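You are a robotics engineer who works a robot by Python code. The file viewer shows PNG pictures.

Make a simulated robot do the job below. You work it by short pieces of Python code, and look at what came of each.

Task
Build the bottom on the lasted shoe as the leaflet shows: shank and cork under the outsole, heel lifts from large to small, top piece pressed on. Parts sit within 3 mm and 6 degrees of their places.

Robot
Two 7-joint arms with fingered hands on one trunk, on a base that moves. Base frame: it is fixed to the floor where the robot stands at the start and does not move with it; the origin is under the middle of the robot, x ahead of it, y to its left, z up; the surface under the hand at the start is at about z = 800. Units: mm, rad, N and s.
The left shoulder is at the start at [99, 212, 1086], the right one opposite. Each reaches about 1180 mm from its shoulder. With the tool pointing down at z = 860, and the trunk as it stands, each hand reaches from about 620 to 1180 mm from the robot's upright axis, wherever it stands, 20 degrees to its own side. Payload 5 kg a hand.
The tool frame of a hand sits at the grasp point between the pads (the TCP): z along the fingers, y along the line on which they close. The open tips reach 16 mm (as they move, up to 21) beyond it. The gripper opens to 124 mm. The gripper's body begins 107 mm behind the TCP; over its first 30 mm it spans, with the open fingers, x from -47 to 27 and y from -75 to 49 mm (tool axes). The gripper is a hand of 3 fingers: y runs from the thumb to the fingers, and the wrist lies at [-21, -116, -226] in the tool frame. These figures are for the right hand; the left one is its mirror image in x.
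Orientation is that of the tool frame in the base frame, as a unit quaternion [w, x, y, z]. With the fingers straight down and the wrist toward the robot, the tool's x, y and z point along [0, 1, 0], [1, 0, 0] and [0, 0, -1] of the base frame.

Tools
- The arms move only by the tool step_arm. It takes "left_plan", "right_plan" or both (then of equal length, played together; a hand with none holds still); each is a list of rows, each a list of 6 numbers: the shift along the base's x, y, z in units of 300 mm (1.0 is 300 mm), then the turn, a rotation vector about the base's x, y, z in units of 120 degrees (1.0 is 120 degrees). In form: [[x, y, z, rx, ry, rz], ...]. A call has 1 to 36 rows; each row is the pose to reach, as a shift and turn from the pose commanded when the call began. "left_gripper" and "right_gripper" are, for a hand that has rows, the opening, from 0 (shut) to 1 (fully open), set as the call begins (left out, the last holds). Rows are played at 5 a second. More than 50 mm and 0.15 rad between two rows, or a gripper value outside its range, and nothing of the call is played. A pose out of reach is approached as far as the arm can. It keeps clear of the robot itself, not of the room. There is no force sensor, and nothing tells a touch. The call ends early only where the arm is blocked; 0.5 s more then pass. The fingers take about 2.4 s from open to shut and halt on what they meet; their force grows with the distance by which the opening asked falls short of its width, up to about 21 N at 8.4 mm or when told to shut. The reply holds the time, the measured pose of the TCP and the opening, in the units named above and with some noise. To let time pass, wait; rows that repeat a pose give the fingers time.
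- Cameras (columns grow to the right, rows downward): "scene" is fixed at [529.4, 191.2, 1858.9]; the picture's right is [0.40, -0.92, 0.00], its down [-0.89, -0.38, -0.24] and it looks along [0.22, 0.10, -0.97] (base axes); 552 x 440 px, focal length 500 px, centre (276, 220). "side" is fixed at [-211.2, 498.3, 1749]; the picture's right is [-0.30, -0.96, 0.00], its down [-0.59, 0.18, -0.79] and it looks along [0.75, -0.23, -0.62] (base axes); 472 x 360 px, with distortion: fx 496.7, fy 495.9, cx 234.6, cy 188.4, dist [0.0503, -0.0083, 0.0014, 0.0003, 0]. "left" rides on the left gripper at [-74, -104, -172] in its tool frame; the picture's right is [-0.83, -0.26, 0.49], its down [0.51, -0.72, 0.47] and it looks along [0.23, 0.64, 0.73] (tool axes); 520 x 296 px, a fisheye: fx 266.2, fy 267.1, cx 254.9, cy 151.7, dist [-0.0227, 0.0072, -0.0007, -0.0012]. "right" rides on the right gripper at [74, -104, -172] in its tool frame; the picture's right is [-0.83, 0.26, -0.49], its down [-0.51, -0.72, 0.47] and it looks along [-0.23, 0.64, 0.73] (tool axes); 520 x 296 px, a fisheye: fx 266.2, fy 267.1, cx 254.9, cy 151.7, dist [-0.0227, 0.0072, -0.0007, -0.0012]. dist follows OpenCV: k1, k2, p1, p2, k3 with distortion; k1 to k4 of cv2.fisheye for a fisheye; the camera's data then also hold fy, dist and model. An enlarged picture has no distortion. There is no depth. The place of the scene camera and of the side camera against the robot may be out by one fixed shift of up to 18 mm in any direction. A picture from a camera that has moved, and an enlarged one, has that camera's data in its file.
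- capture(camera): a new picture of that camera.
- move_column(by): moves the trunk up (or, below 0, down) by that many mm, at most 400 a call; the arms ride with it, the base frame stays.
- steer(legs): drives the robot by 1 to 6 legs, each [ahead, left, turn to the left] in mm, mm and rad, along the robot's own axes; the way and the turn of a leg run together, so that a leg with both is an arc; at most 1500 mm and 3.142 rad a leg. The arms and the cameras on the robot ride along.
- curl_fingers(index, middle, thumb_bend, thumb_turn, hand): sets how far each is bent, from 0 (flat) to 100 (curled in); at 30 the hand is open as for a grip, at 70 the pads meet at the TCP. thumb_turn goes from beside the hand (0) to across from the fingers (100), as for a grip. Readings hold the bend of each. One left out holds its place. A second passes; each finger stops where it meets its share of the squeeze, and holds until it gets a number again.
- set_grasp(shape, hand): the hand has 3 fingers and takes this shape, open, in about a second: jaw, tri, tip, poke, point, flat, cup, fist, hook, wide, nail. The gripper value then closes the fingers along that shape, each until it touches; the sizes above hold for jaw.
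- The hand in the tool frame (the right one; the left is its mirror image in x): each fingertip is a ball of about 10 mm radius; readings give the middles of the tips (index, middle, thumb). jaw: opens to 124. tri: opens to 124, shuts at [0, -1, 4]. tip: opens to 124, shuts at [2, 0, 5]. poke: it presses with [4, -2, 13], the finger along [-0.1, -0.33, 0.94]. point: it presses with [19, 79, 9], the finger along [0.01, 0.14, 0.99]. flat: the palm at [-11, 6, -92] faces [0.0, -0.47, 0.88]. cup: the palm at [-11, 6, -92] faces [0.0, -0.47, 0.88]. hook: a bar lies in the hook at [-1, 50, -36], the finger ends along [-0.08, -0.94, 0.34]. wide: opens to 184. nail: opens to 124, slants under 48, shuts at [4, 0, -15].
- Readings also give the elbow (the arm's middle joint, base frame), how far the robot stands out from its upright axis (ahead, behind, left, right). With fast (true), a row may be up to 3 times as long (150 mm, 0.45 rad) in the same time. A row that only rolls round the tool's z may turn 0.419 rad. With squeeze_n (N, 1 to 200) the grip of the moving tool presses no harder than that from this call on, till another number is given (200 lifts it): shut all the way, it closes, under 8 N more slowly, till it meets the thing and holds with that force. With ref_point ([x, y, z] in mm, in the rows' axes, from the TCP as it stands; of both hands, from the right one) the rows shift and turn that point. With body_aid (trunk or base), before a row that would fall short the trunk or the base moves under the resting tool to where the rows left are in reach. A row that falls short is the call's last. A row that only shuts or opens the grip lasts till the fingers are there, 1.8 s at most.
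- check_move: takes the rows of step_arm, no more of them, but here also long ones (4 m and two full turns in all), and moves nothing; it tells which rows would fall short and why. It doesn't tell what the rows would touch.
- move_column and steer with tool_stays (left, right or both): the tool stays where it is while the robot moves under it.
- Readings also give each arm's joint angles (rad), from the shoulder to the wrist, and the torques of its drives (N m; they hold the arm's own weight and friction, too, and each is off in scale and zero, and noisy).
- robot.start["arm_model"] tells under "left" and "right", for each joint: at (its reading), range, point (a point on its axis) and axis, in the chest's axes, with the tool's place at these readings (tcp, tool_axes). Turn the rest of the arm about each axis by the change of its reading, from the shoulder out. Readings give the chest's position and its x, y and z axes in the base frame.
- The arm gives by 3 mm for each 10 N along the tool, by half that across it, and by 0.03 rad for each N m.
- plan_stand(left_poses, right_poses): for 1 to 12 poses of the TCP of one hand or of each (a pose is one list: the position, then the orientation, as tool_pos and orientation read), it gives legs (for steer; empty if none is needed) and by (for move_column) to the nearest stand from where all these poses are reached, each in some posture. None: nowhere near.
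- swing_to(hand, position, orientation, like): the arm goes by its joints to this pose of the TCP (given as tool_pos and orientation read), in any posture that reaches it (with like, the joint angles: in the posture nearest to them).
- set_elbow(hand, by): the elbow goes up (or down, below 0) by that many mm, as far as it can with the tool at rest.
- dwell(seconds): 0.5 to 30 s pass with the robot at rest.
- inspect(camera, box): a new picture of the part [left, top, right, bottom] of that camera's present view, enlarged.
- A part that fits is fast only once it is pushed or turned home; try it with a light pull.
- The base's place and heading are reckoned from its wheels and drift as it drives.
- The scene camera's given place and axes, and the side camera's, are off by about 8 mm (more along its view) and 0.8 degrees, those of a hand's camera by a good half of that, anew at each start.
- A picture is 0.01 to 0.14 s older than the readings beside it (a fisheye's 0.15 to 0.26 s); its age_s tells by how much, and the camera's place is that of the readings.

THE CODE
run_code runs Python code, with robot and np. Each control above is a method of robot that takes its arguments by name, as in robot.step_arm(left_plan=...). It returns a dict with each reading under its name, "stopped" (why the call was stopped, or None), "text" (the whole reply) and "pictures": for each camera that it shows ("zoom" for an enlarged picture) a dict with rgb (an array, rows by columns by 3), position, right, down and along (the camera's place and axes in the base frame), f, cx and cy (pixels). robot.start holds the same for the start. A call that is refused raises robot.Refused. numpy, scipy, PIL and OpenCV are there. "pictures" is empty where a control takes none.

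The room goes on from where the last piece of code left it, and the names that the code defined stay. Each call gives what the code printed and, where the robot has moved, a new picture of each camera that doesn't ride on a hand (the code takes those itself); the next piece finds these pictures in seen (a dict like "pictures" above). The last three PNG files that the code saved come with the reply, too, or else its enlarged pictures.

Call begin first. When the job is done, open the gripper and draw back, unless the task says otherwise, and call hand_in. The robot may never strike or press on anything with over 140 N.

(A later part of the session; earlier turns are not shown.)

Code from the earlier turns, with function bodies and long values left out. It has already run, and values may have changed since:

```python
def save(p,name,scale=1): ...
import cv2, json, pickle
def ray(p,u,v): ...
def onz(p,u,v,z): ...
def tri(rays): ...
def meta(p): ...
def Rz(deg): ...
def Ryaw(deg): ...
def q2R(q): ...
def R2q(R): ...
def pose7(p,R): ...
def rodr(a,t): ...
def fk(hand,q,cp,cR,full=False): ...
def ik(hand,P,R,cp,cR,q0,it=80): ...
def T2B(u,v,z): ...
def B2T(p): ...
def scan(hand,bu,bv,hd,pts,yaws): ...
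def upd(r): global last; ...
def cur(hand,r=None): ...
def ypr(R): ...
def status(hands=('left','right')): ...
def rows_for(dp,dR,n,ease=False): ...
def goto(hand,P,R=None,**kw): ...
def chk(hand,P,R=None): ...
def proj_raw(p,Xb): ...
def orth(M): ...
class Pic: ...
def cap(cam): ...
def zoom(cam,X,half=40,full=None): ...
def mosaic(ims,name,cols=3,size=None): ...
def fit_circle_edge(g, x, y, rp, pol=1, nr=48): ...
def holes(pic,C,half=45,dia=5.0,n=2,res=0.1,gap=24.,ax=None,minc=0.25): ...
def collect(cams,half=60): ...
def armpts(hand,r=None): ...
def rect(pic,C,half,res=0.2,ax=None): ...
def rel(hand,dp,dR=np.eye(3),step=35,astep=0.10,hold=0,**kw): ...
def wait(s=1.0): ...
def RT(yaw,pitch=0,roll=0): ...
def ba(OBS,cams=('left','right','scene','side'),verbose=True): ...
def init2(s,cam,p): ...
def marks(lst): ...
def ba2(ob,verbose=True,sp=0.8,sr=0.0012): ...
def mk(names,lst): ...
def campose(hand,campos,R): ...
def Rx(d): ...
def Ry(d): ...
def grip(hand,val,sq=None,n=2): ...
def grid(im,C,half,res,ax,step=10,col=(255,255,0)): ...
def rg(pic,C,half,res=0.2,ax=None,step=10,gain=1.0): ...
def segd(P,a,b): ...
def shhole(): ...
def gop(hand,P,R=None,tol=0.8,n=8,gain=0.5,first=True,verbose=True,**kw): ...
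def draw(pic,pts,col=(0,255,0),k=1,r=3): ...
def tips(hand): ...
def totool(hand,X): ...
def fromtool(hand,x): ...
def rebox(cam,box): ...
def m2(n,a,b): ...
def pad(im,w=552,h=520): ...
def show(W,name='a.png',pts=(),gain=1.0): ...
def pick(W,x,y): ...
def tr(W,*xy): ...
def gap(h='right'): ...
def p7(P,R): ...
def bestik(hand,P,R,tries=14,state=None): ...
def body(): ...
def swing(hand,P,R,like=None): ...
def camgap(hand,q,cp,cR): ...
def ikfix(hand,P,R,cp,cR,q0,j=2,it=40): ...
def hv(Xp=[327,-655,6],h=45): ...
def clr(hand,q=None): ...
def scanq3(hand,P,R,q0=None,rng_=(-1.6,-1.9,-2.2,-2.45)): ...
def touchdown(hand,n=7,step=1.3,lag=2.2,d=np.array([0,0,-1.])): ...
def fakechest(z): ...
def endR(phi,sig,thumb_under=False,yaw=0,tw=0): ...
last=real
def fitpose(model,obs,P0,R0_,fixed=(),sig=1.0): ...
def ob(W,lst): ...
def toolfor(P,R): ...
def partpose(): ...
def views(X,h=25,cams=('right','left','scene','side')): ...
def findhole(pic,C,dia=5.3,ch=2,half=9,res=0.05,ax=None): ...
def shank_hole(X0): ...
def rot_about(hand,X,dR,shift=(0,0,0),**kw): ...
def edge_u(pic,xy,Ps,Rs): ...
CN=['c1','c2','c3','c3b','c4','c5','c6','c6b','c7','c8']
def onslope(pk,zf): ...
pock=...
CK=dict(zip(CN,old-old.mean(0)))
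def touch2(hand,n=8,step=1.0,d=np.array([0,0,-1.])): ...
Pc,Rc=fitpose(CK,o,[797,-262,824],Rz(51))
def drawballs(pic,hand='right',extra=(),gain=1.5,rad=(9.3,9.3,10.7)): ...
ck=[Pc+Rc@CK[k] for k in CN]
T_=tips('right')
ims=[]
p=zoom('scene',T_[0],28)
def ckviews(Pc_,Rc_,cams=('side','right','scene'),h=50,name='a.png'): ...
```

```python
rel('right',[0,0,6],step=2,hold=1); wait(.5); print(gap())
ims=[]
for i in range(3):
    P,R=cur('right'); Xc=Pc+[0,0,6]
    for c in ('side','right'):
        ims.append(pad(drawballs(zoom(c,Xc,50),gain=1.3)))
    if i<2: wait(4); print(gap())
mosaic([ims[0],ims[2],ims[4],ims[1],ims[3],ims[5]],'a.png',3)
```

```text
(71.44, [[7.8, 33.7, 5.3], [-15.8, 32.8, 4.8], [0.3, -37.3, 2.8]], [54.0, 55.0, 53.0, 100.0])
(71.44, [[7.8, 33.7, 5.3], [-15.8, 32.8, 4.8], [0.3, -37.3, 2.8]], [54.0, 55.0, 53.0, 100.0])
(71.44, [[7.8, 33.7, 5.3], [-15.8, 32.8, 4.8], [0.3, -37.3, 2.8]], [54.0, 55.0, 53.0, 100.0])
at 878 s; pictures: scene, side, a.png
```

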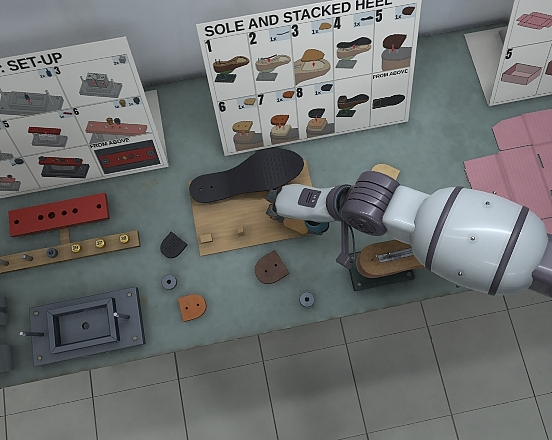

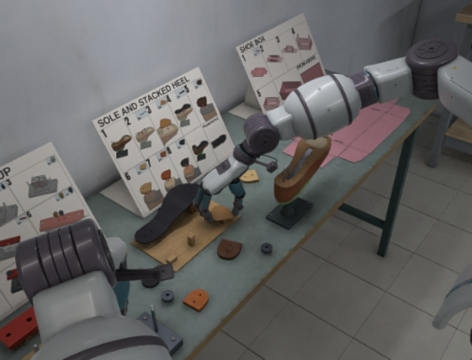

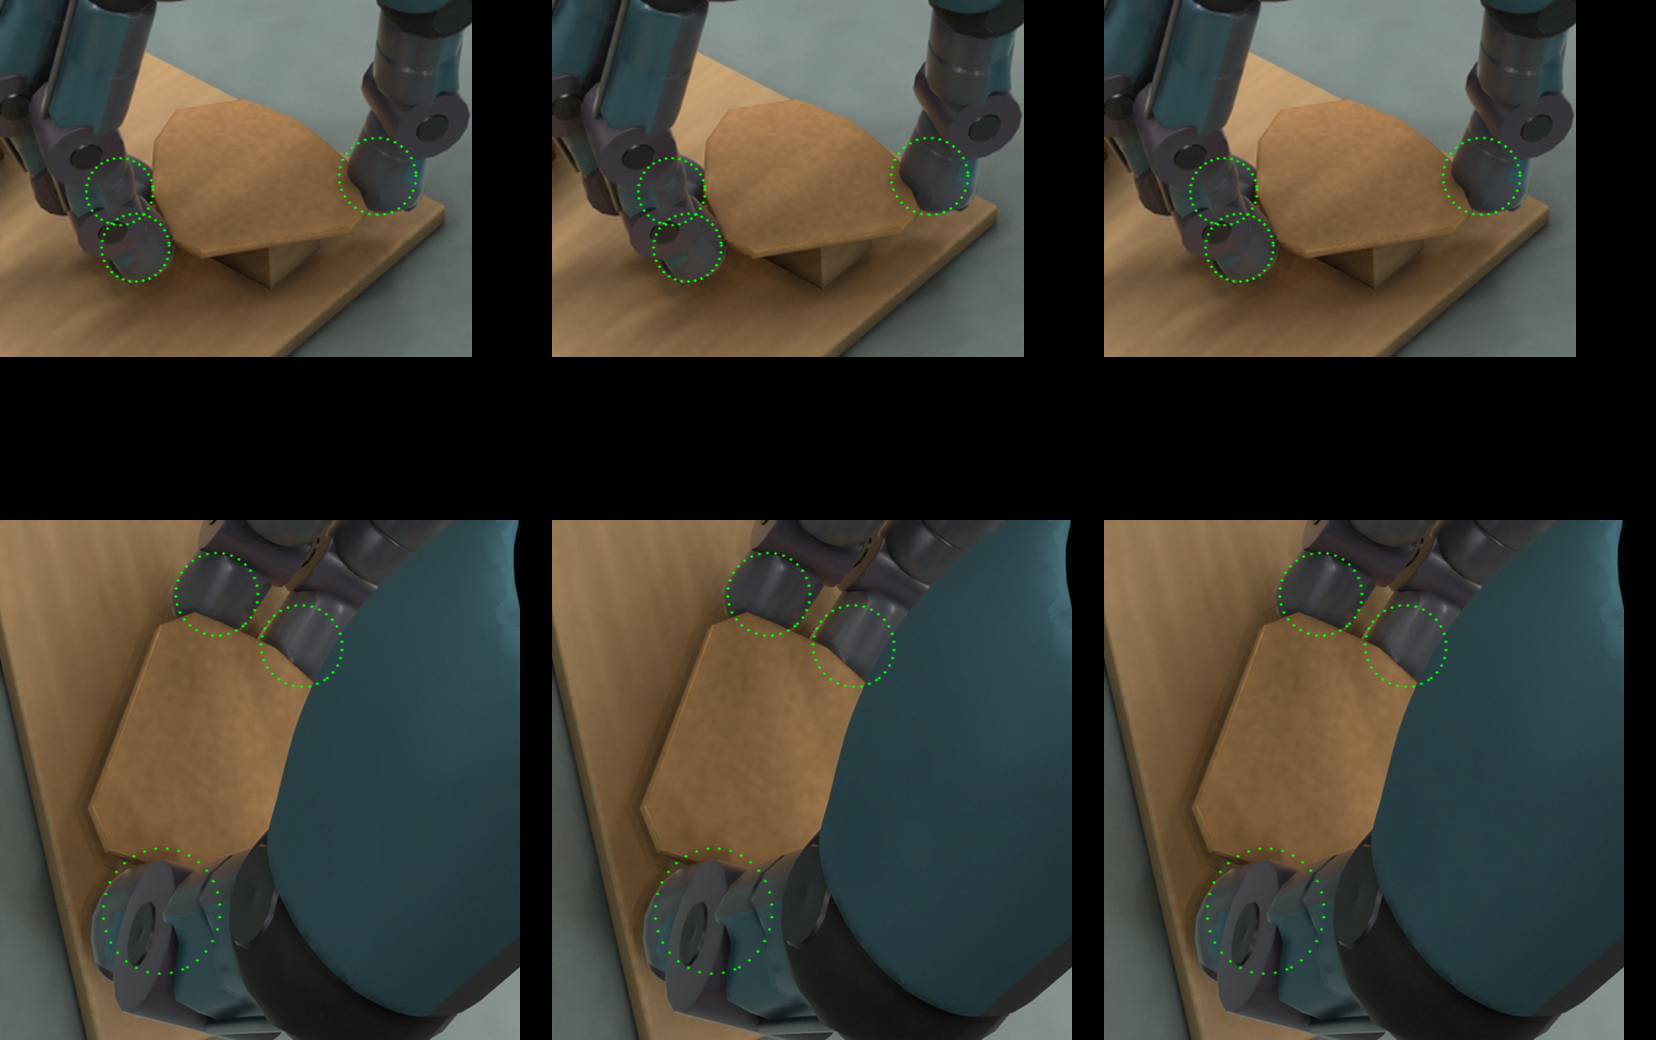

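```python
rel('right',[0,0,70],step=12); print(gap())
rel('right',[0,0,150],step=20); print(gap())
goto('right',[720,-525,1050],RT(0),step=20,astep=0.06); print(gap())
gop('right',[665,-524,1025],RT(0),step=12,n=3); print(gap())
status()
P,R=cur('right')
W=views(P+[0,-11,-25],55,cams=('side','scene','right'))
show(W,pts=list(pock))
```

```text
(71.44, [[7.8, 33.7, 5.3], [-15.8, 32.8, 4.8], [0.3, -37.3, 2.8]], [54.0, 55.0, 53.0, 100.0])
(71.44, [[7.8, 33.7, 5.3], [-15.8, 32.8, 4.8], [0.3, -37.3, 2.8]], [54.0, 55.0, 53.0, 100.0])
(71.44, [[7.8, 33.7, 5.3], [-15.8, 32.8, 4.8], [0.3, -37.3, 2.8]], [54.0, 55.0, 53.0, 100.0])
it 2 err [-0.25  0.6   0.5 ] [-0.31  0.1   0.06]
(71.44, [[7.8, 33.7, 5.3], [-15.8, 32.8, 4.8], [0.3, -37.3, 2.8]], [54.0, 55.0, 53.0, 100.0])
left P [ 560.49  257.47 1120.5 ] ypr [-39.83   0.     0.  ] open 0.0 elbow [ 101.69  508.71 1202.4 ] q [ 1.33  1.54 -0.46  2.01  1.84 -1.26 -0.21]
right P [ 664.75 -523.4  1025.5 ] ypr [ 0.06  0.1  -0.31] open 49.9 elbow [ 216.18 -835.32 1274.1 ] q [ 2.6   1.24 -2.03  2.09  1.21 -1.09  0.94]
at 890 s; pictures: scene, side, a.png
```

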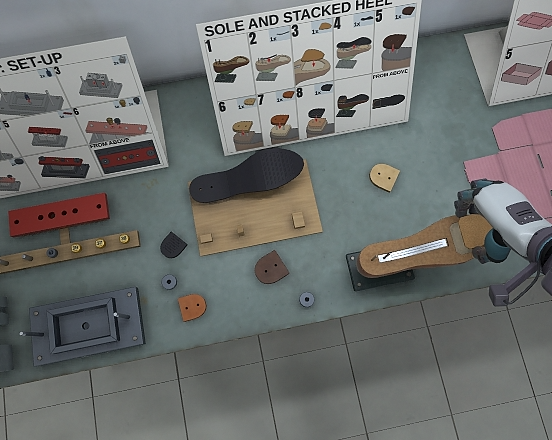

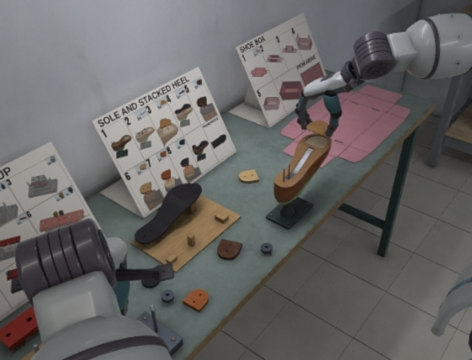

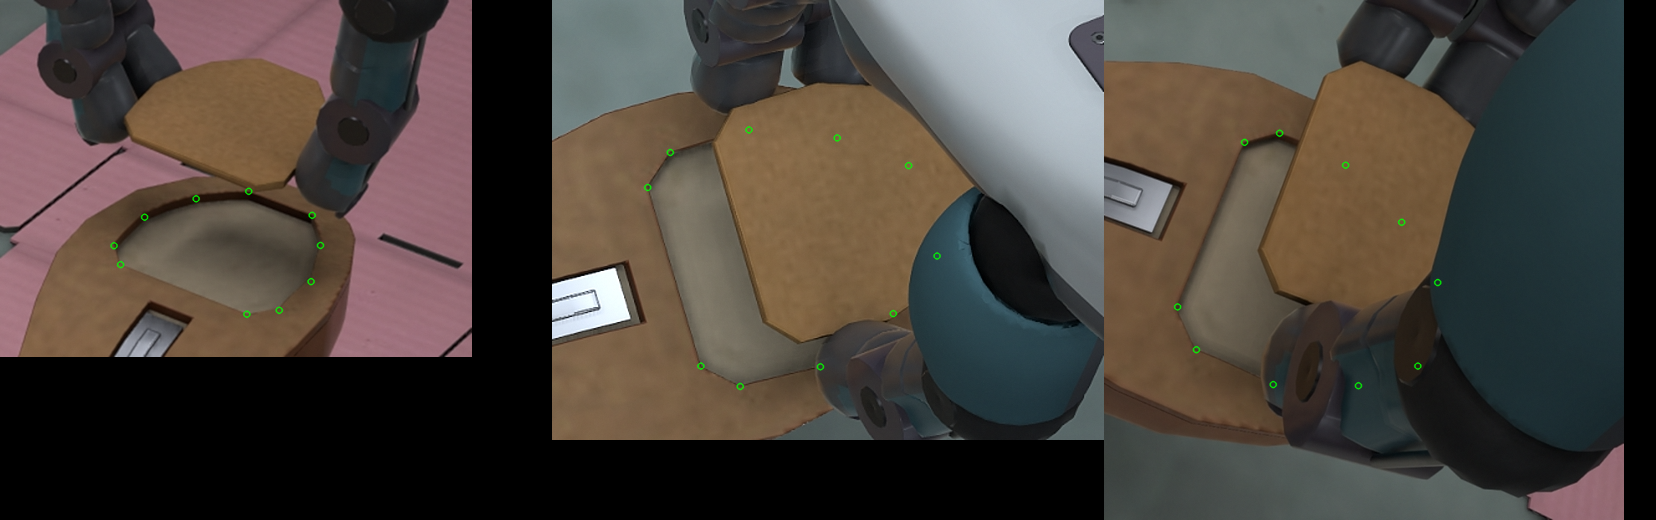

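```python
gop('right',[665,-524,997],RT(0),step=6,n=3); print(gap())
P,R=cur('right')
W=views(P+[0,-9,-10],45,cams=('side','scene','right'))
show(W,pts=list(pock),gain=1.3)
```

```text
it 2 err [ 0.62 -0.96  0.6 ] [-0.45 -0.37  0.06]
(71.44, [[7.8, 33.7, 5.3], [-15.8, 32.8, 4.8], [0.3, -37.3, 2.8]], [54.0, 55.0, 53.0, 100.0])
at 895 s; pictures: scene, side, a.png
```

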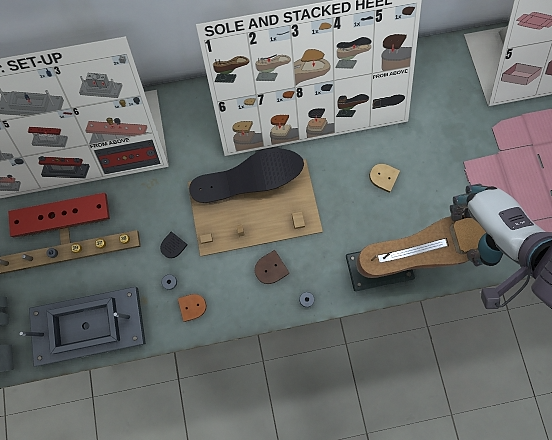

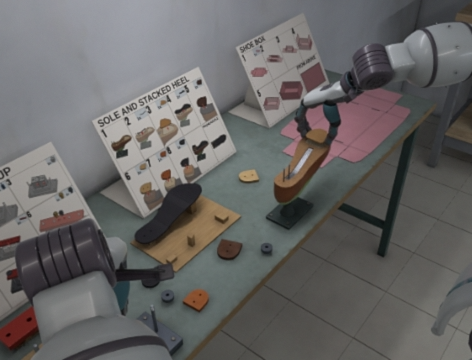

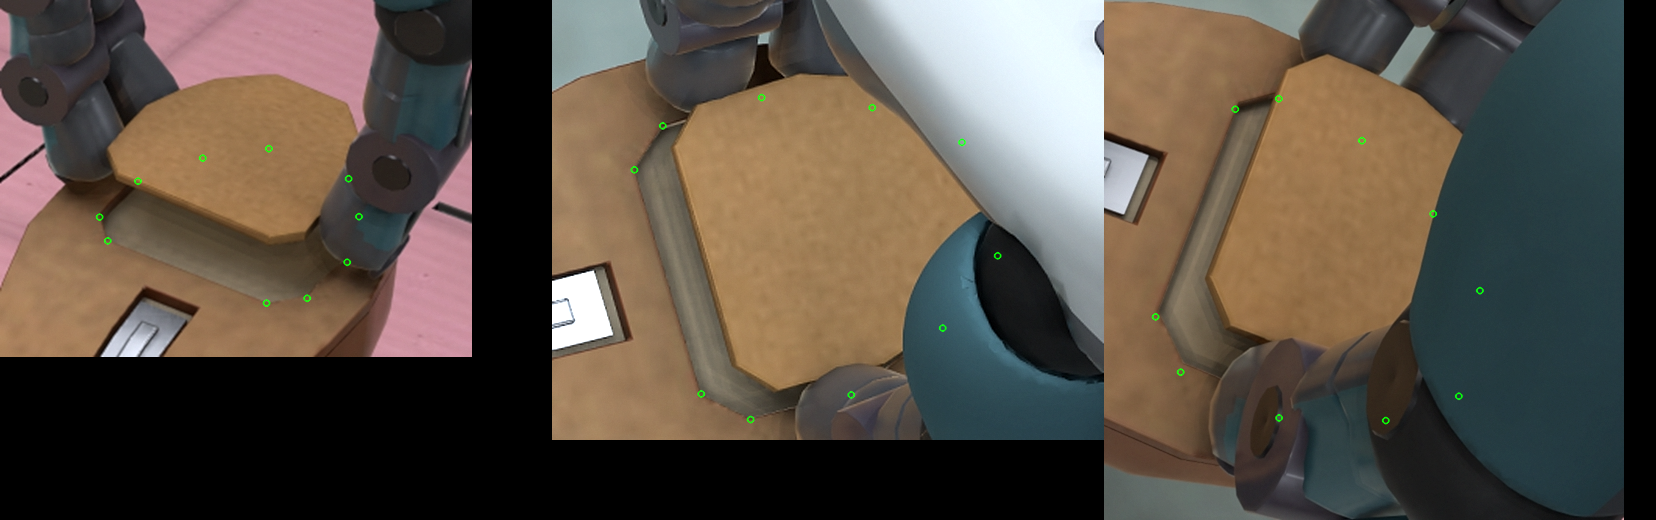

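```python
obs=ob(W,[('c1',115,169),('c2',109,149),('c3',147,101),('c3b',220,78),('c4',275,73),('c5',347,102),('c8',270,236),('c7',304,231),
 ('c1',677,147),('c2',694,105),('c3',801,72),('c8',736,364),('c7',780,387),
 ('c1',1287,69),('c2',1327,54),('c3',1420,93),('c8',1211,277),('c7',1232,325)])
fx=[(pock[0],pick(W,1235,105)),(pock[9],pick(W,1160,315))]
Pk,Rk=fitpose(CK,obs,P+[0,-11,-4],np.eye(3),fixed=fx)
Pt_,Rt_=cur('right'); inP=Rt_.T@(Pk-Pt_); inR=Rt_.T@Rk; print(inP)
show(W,pts=[Pk+Rk@CK[k] for k in CN],gain=1.3)
# best target for cork in pocket
from scipy.optimize import minimize
def clear2(x):
    Rr=Rz(x[2]); pts=np.array([np.r_[x[:2],0]+Rr@CK[k] for k in CN])[:,:2]
    ds=[]
    for i in range(len(pock)):
        a,b=pock[i,:2],pock[(i+1)%len(pock),:2]; n=np.array([(b-a)[1],-(b-a)[0]]); n/=np.linalg.norm(n)
        if n@(pock[:,:2].mean(0)-a)<0:n=-n
        ds.append(((pts-a)@n).min())
    return np.array(ds)
s=minimize(lambda x:-clear2(x).min(),[663.5,-535.2,0],method='Nelder-Mead'); print(s.x,clear2(s.x))
```

```text
fit P [ 664.25 -534.74  997.1 ] yaw,pitch,roll [-0.13 -3.16 -3.43] maxres 1.43 {'right': array([-0.3, -0.3, -1.4])}
[-9.77 -1.39  0.57]
[ 663.48 -535.12    0.  ] [1.1  1.44 1.54 1.25 1.1  1.1  1.45 1.54 1.1  1.41]
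at 895 s; pictures: a.png
```

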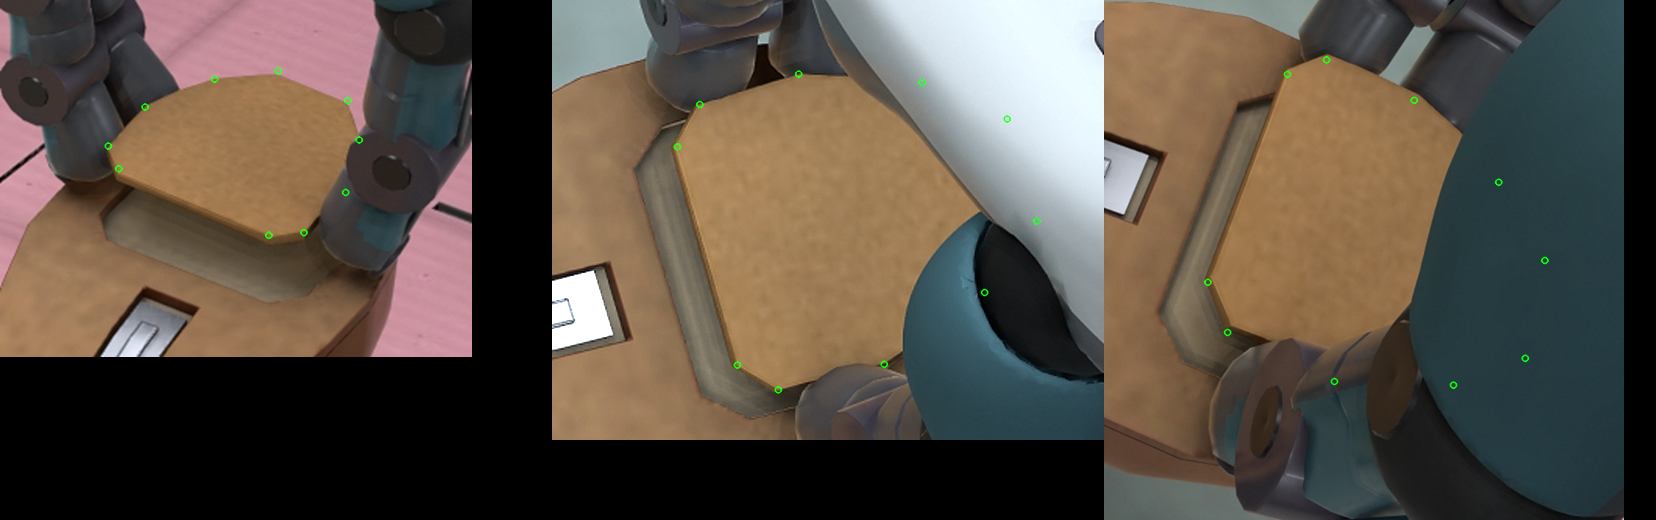

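```python
p0=cur('right')[0]
rel('right',[-0.8,-0.4,-3.0],step=1.5,hold=1); wait(.7); print(cur('right')[0]-p0,gap())
Pk2,Rk2=partpose(); print(Pk2)
W=views(Pk2+[0,2,-6],45,cams=('side','scene','right'))
show(W,pts=[Pk2+Rk2@CK[k] for k in CN],gain=1.3)
```

```text
[-1.48 -0.92 -3.2 ] (71.44, [[7.8, 33.7, 5.3], [-15.8, 32.8, 4.8], [0.3, -37.3, 2.8]], [54.0, 55.0, 53.0, 100.0])
[ 662.77 -535.66  993.9 ]
at 897 s; pictures: scene, side, a.png
```

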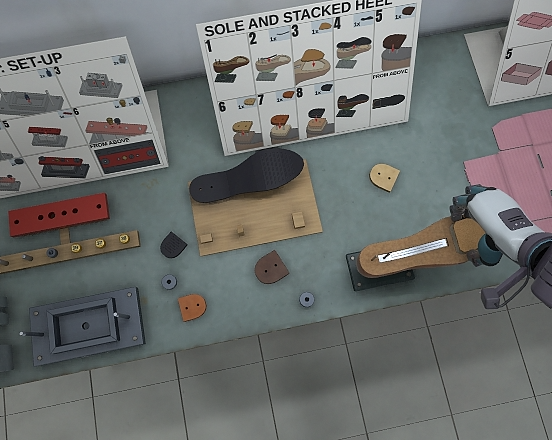

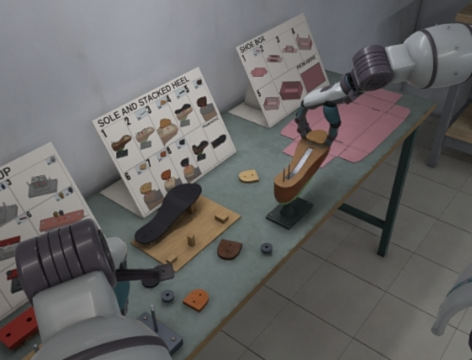

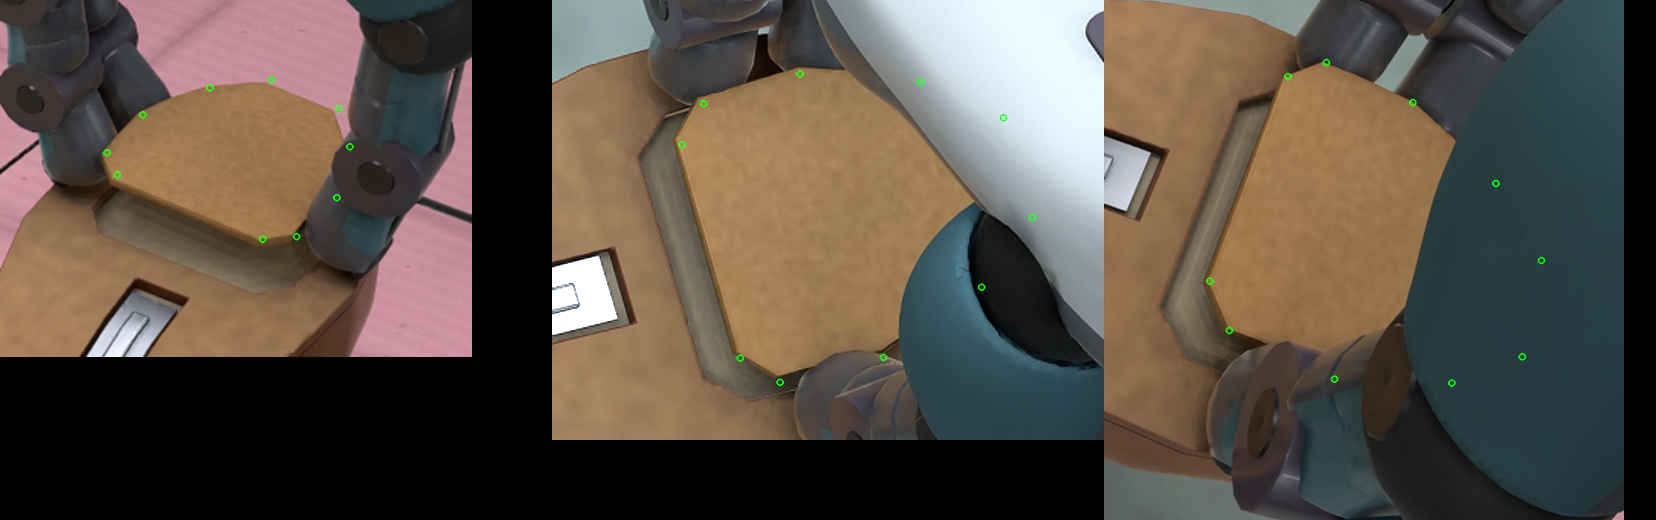

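```python
grip('right',0.52,n=5); wait(.5); print(gap())
W=views(pock.mean(0),48,cams=('side','scene','right'))
show(W,gain=1.3)
```

```text
(85.57, [[8.1, 40.9, 4.7], [-16.1, 41.8, 4.4], [0.2, -44.3, 3.7]], [49.0, 50.0, 50.0, 100.0])
at 900 s; pictures: scene, side, a.png
```

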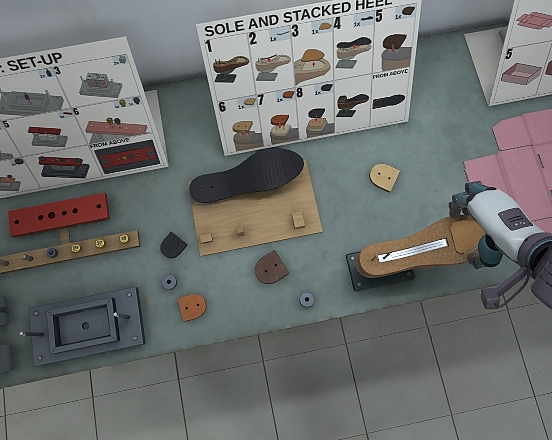

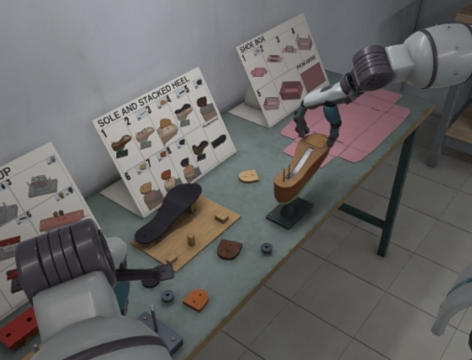

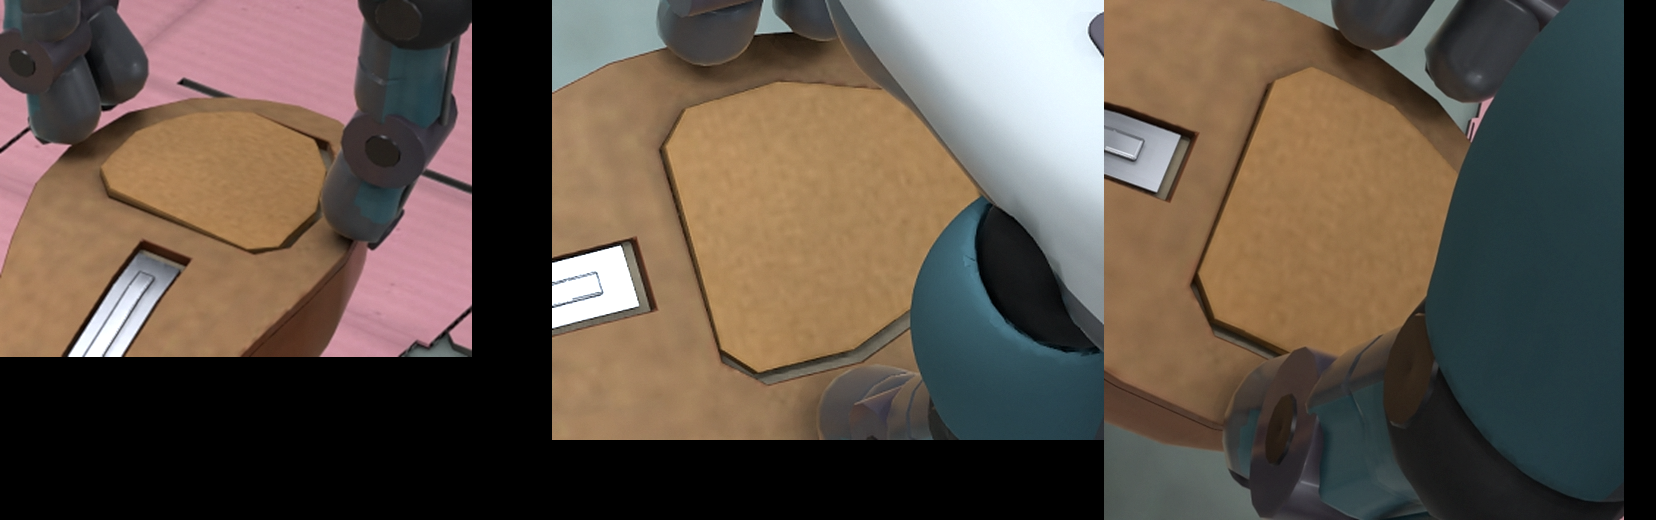

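```python
rel('right',[0,0,45],step=10)
goto('right',[735,-570,1075],RT(0)); wait(.5)
W=views(pock.mean(0),42,cams=('side','scene','right'))
show(W,gain=1.3)
show(W,'b.png',pts=list(pock),gain=1.3)
```

```text
at 903 s; pictures: scene, side, a.png, b.png
```

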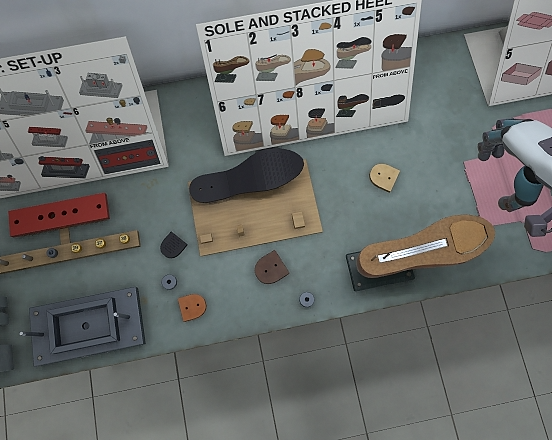

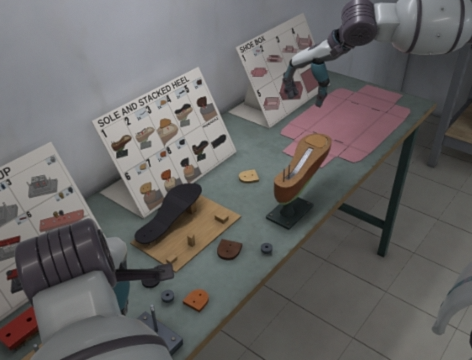

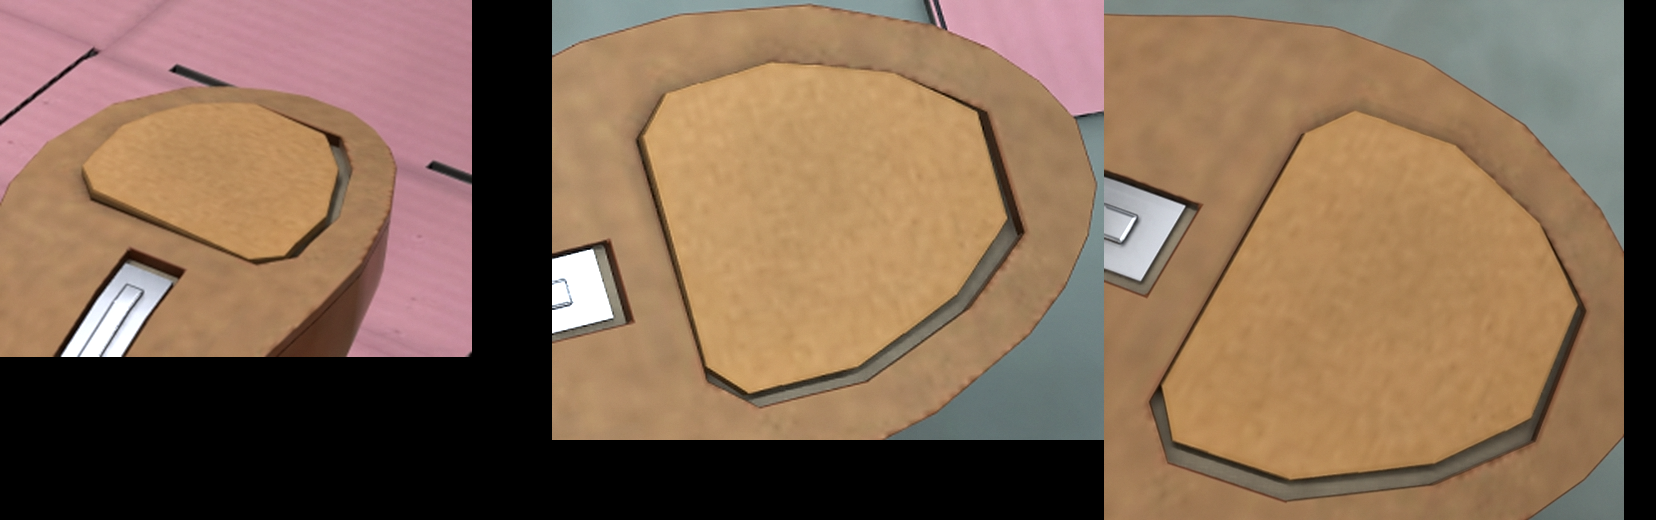

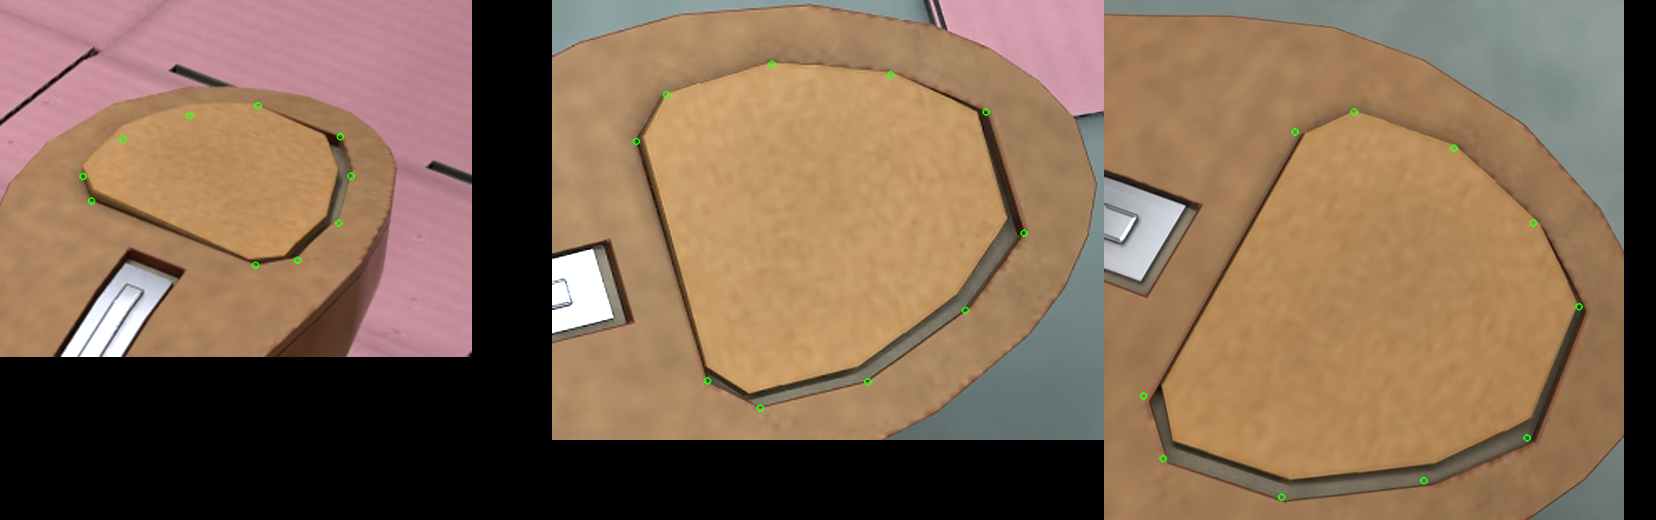

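```python
obs=ob(W,[('c1',90,190),('c2',83,170),('c5',325,131),('c6',337,169),('c6b',327,214),('c7',289,255),('c8',253,259),
 ('c1',644,138),('c2',665,93),('c3',771,62),('c3b',888,71),('c4',978,110),('c5',1006,217),('c6',953,295),('c6b',857,366),('c7',748,392),('c8',706,368),
 ('c1',1304,134),('c2',1356,111),('c3',1456,145),('c3b',1539,222),('c4',1578,309),('c5',1531,417),('c6',1435,463),('c6b',1290,479),('c7',1173,441),('c8',1161,385)])
fx=[(pock[4],pick(W,1585,311)),(pock[5],pick(W,1535,441)),(pock[6],pick(W,1434,484)),(pock[7],pick(W,1285,501)),(pock[8],pick(W,1168,462)),(pock[9],pick(W,1149,402))]
Pk,Rk=fitpose(CK,obs,pock.mean(0),np.eye(3),fixed=fx)
for k,p in zip(CN,pock): print(k,(Pk+Rk@CK[k]).round(1),(Pk+Rk@CK[k]-p).round(1))
print(clear2([Pk[0],Pk[1],np.degrees(np.arctan2(Rk[1,0],Rk[0,0]))]))
```

```text
fit P [ 664.79 -533.95  978.21] yaw,pitch,roll [ 0.18 -2.64  0.5 ] maxres 1.18 {'right': array([ 0.3,  1.2, -1.3])}
c1 [ 683.8 -505.7  980.6] [-0.3 -0.2  3.1]
c2 [ 690.6 -511.8  980.9] [-0.6  1.5  3.3]
c3 [ 692.4 -531.3  980.2] [-0.3  2.4  3.4]
c3b [ 686.4 -553.5  977.9] [-0.3  1.   2.7]
c4 [ 676.6 -567.3  976.3] [-0.1  2.4  2.2]
c5 [ 657.  -567.2  975.4] [2.9 2.3 1.2]
c6 [ 646.  -553.9  976.1] [3.2 0.6 0.8]
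c6b [ 636.8 -531.8  977.6] [2.8 1.2 0.7]
c7 [ 636.2 -511.5  978.4] [2.8 1.3 0.8]
c8 [ 642.1 -505.5  978.7] [ 2.2 -0.4  1.1]
[-0.67  0.05  0.56  0.78  2.26  2.87  3.09  2.88  1.33  0.17]
at 903 s; pictures: none, as the robot has not moved
```

```python
upd(robot.set_grasp(shape='poke',hand='right')); wait(.5)
print(last['right_fingertips'])
tp=np.array(last['right_fingertips'][0])
Rn=RT(45); 
Xb=np.array([694.5,-500.5,1000.])
gop('right',Xb+[0,0,30]-Rn@tp,Rn,n=1)
gop('right',Xb-Rn@tp,Rn,n=3,step=8); print(tips('right'),clr('right'))
W=views([690,-505,985],30,cams=('side','scene','right'))
mosaic([pad(drawballs(p,gain=1.3)) for p in W.values()],'a.png',3)
```

```text
[[4.3, 1.8, 3.9], [-13.0, -4.0, -56.2], [8.6, -4.5, -46.6]]
it 0 err [-0.09 -0.47 -1.3 ] [ 0.25 -0.06  0.16]
it 2 err [-0.13  0.16 -0.9 ] [0.16 0.01 0.05]
[array([ 693.58, -500.68,  999.21]), array([ 702.73, -516.05, 1059.47]), array([ 687.73, -502.6 , 1051.61])] {'fore': 198, 'drum': 145, 'hand': 82, 'cam': 183}
at 914 s; pictures: scene, side, a.png
```

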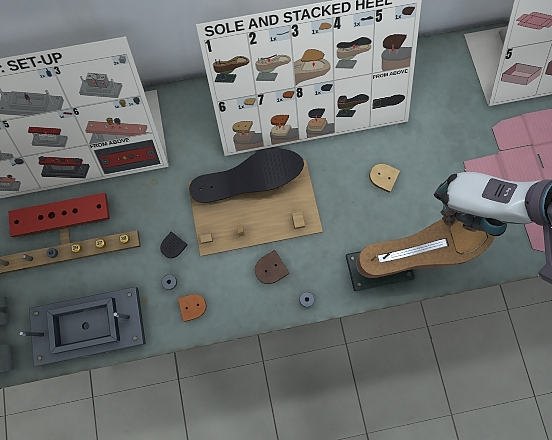

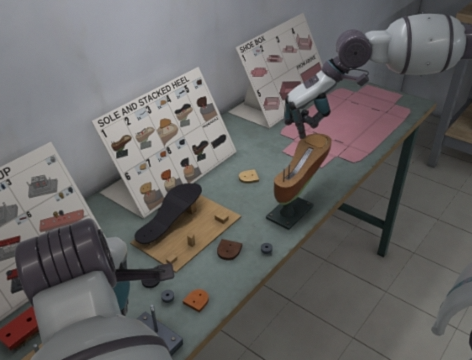

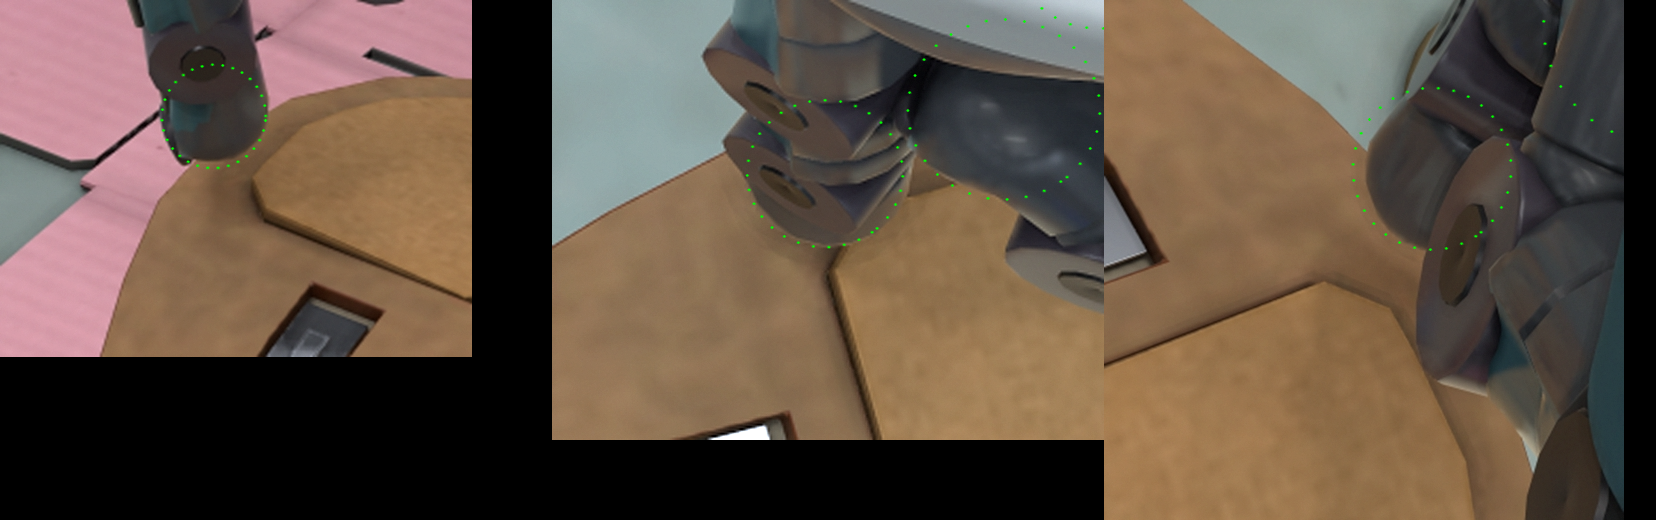

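```python
rel('right',[0.8,0.8,-8],step=3,hold=1); wait(.5); print(tips('right')[0])
for i in range(5):
    if tips('right')[0][2]<987.8: break
    if touch2('right',n=1): break
print(tips('right')[0])
W=views([690,-505,983],25,cams=('side','scene','right'))
mosaic([pad(drawballs(p,gain=1.3)) for p in W.values()],'a.png',3)
```

```text
[ 695.24 -499.51  992.11]
0 [ 697.16 -502.44  993.9 ] [0. 0. 0.] [34.52  0.38  1.07]
0 [ 696.47 -502.21  993.4 ] [0. 0. 0.] [34.27  0.26  1.1 ]
0 [ 695.85 -502.76  993.3 ] [0. 0. 0.] [34.37  0.33  1.07]
0 [ 696.95 -503.63  991.1 ] [0. 0. 0.] [35.01  0.43  1.03]
[ 694.4  -499.66  987.31]
at 920 s; pictures: scene, side, a.png
```

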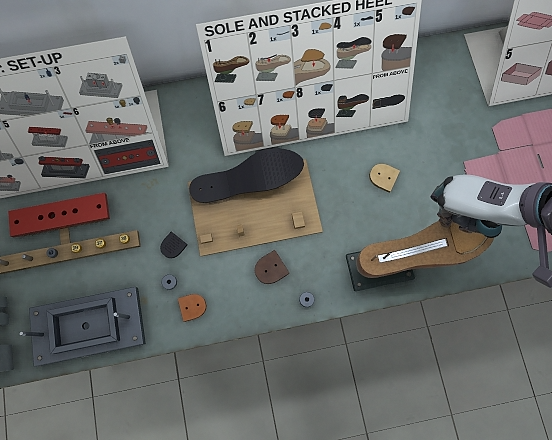

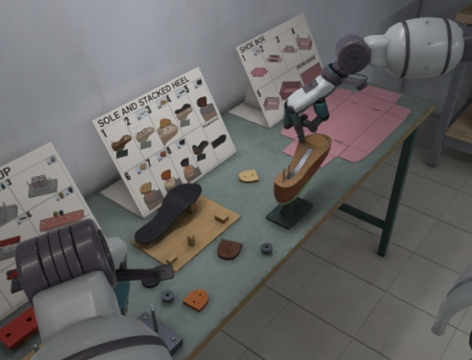

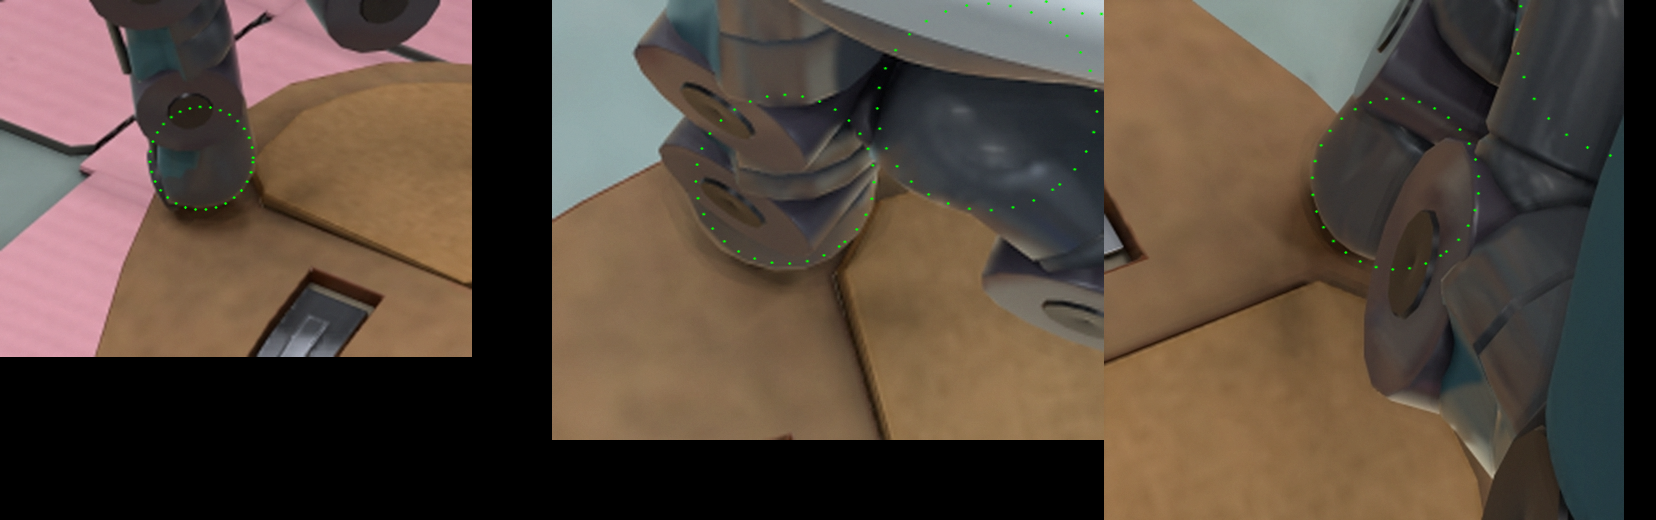

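```python
ims=[]
d=np.array([-0.67,-0.74,0])
rel('right',d*3,step=1.5,hold=1); wait(.5)
for i in range(3):
    rel('right',d*1.5,hold=1); wait(.5); print(tips('right')[0],last['right_fingertips'][0])
    ims.append(pad(drawballs(zoom('side',[670,-515,980],35),gain=1.3,extra=pock)))
for c in ('scene','right'):
    ims.append(pad(drawballs(zoom(c,[664,-525,980],42),gain=1.3,extra=pock)))
mosaic(ims,'a.png',3)
```

```text
[ 691.2  -502.93  987.71] [4.6, 1.0, 3.8]
[ 690.54 -502.47  988.31] [4.6, 1.0, 3.8]
[ 690.29 -504.61  987.41] [4.6, 1.0, 3.8]
at 924 s; pictures: scene, side, a.png
```

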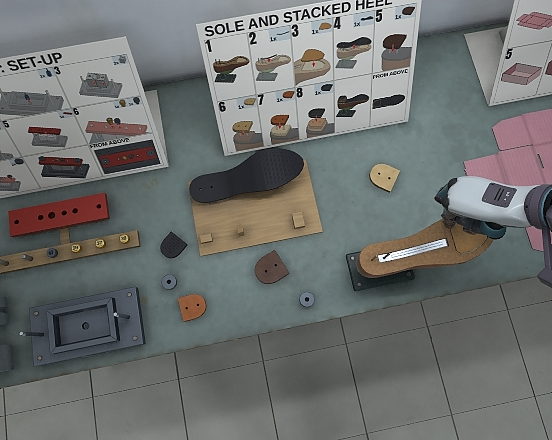

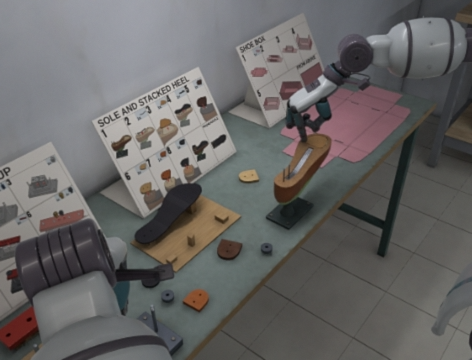

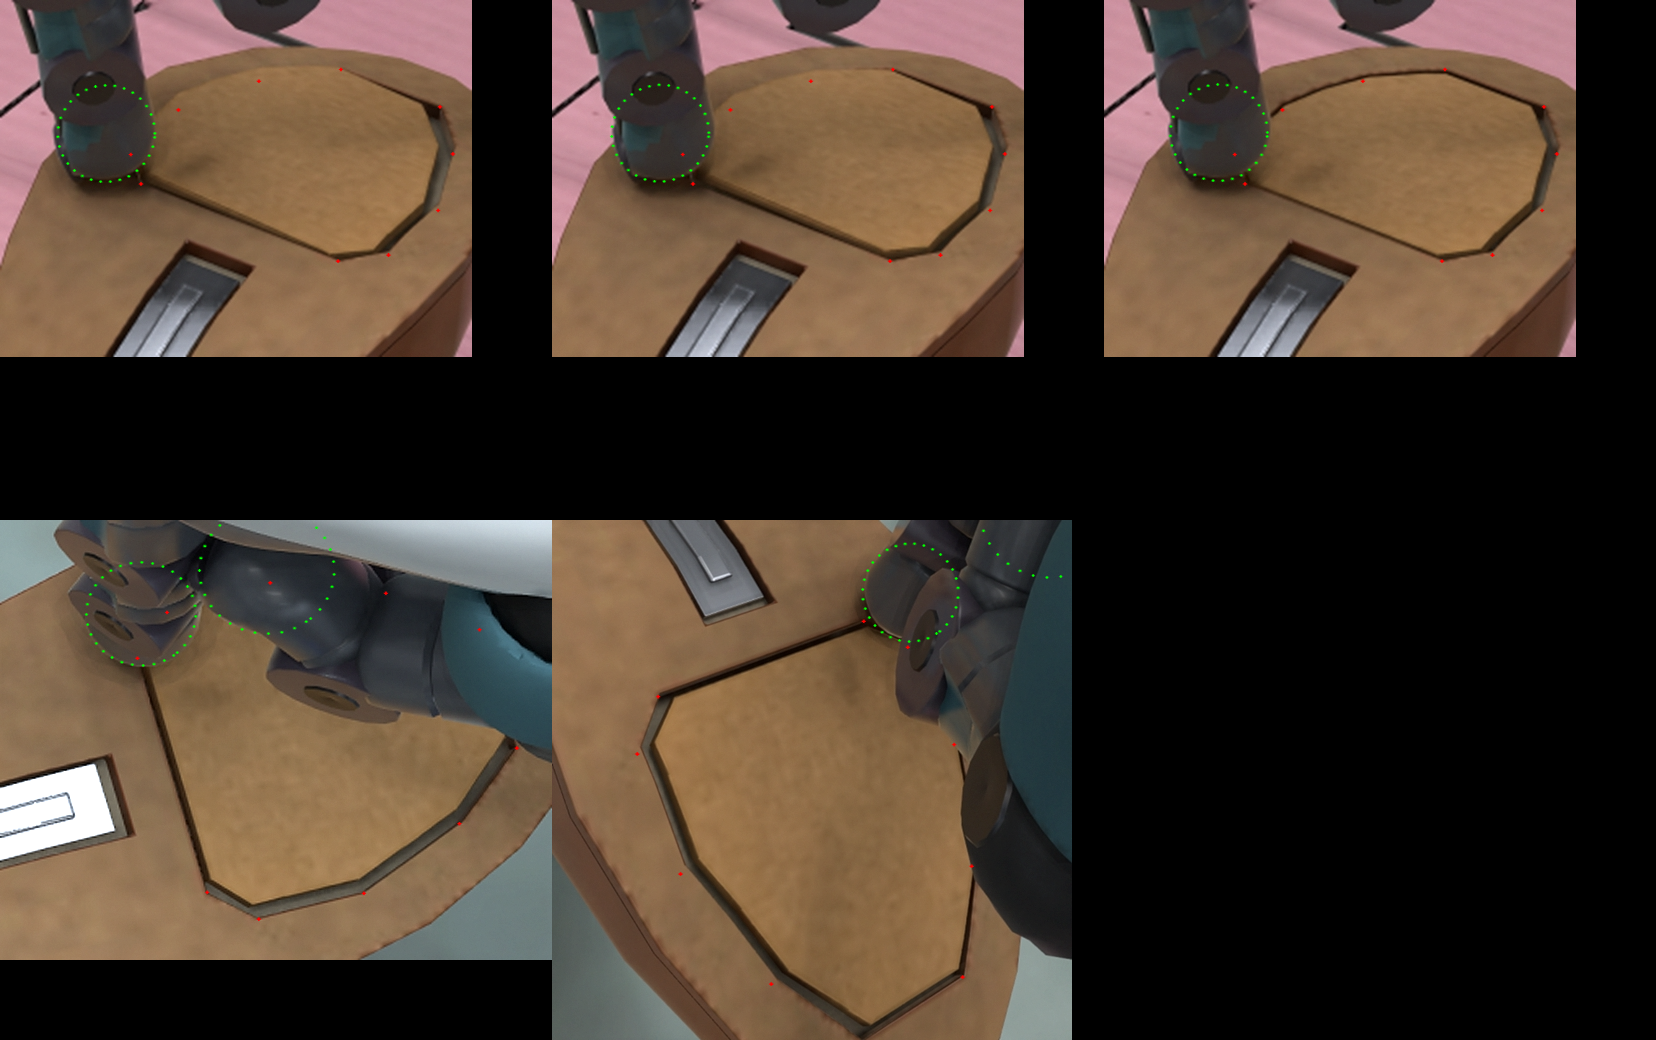

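```python
rel('right',[1,1,30],step=8)
goto('right',[735,-570,1075],RT(10)); wait(.5)
W=views(pock.mean(0),42,cams=('side','scene','right'))
show(W,gain=1.3)
```

```text
at 928 s; pictures: scene, side, a.png
```

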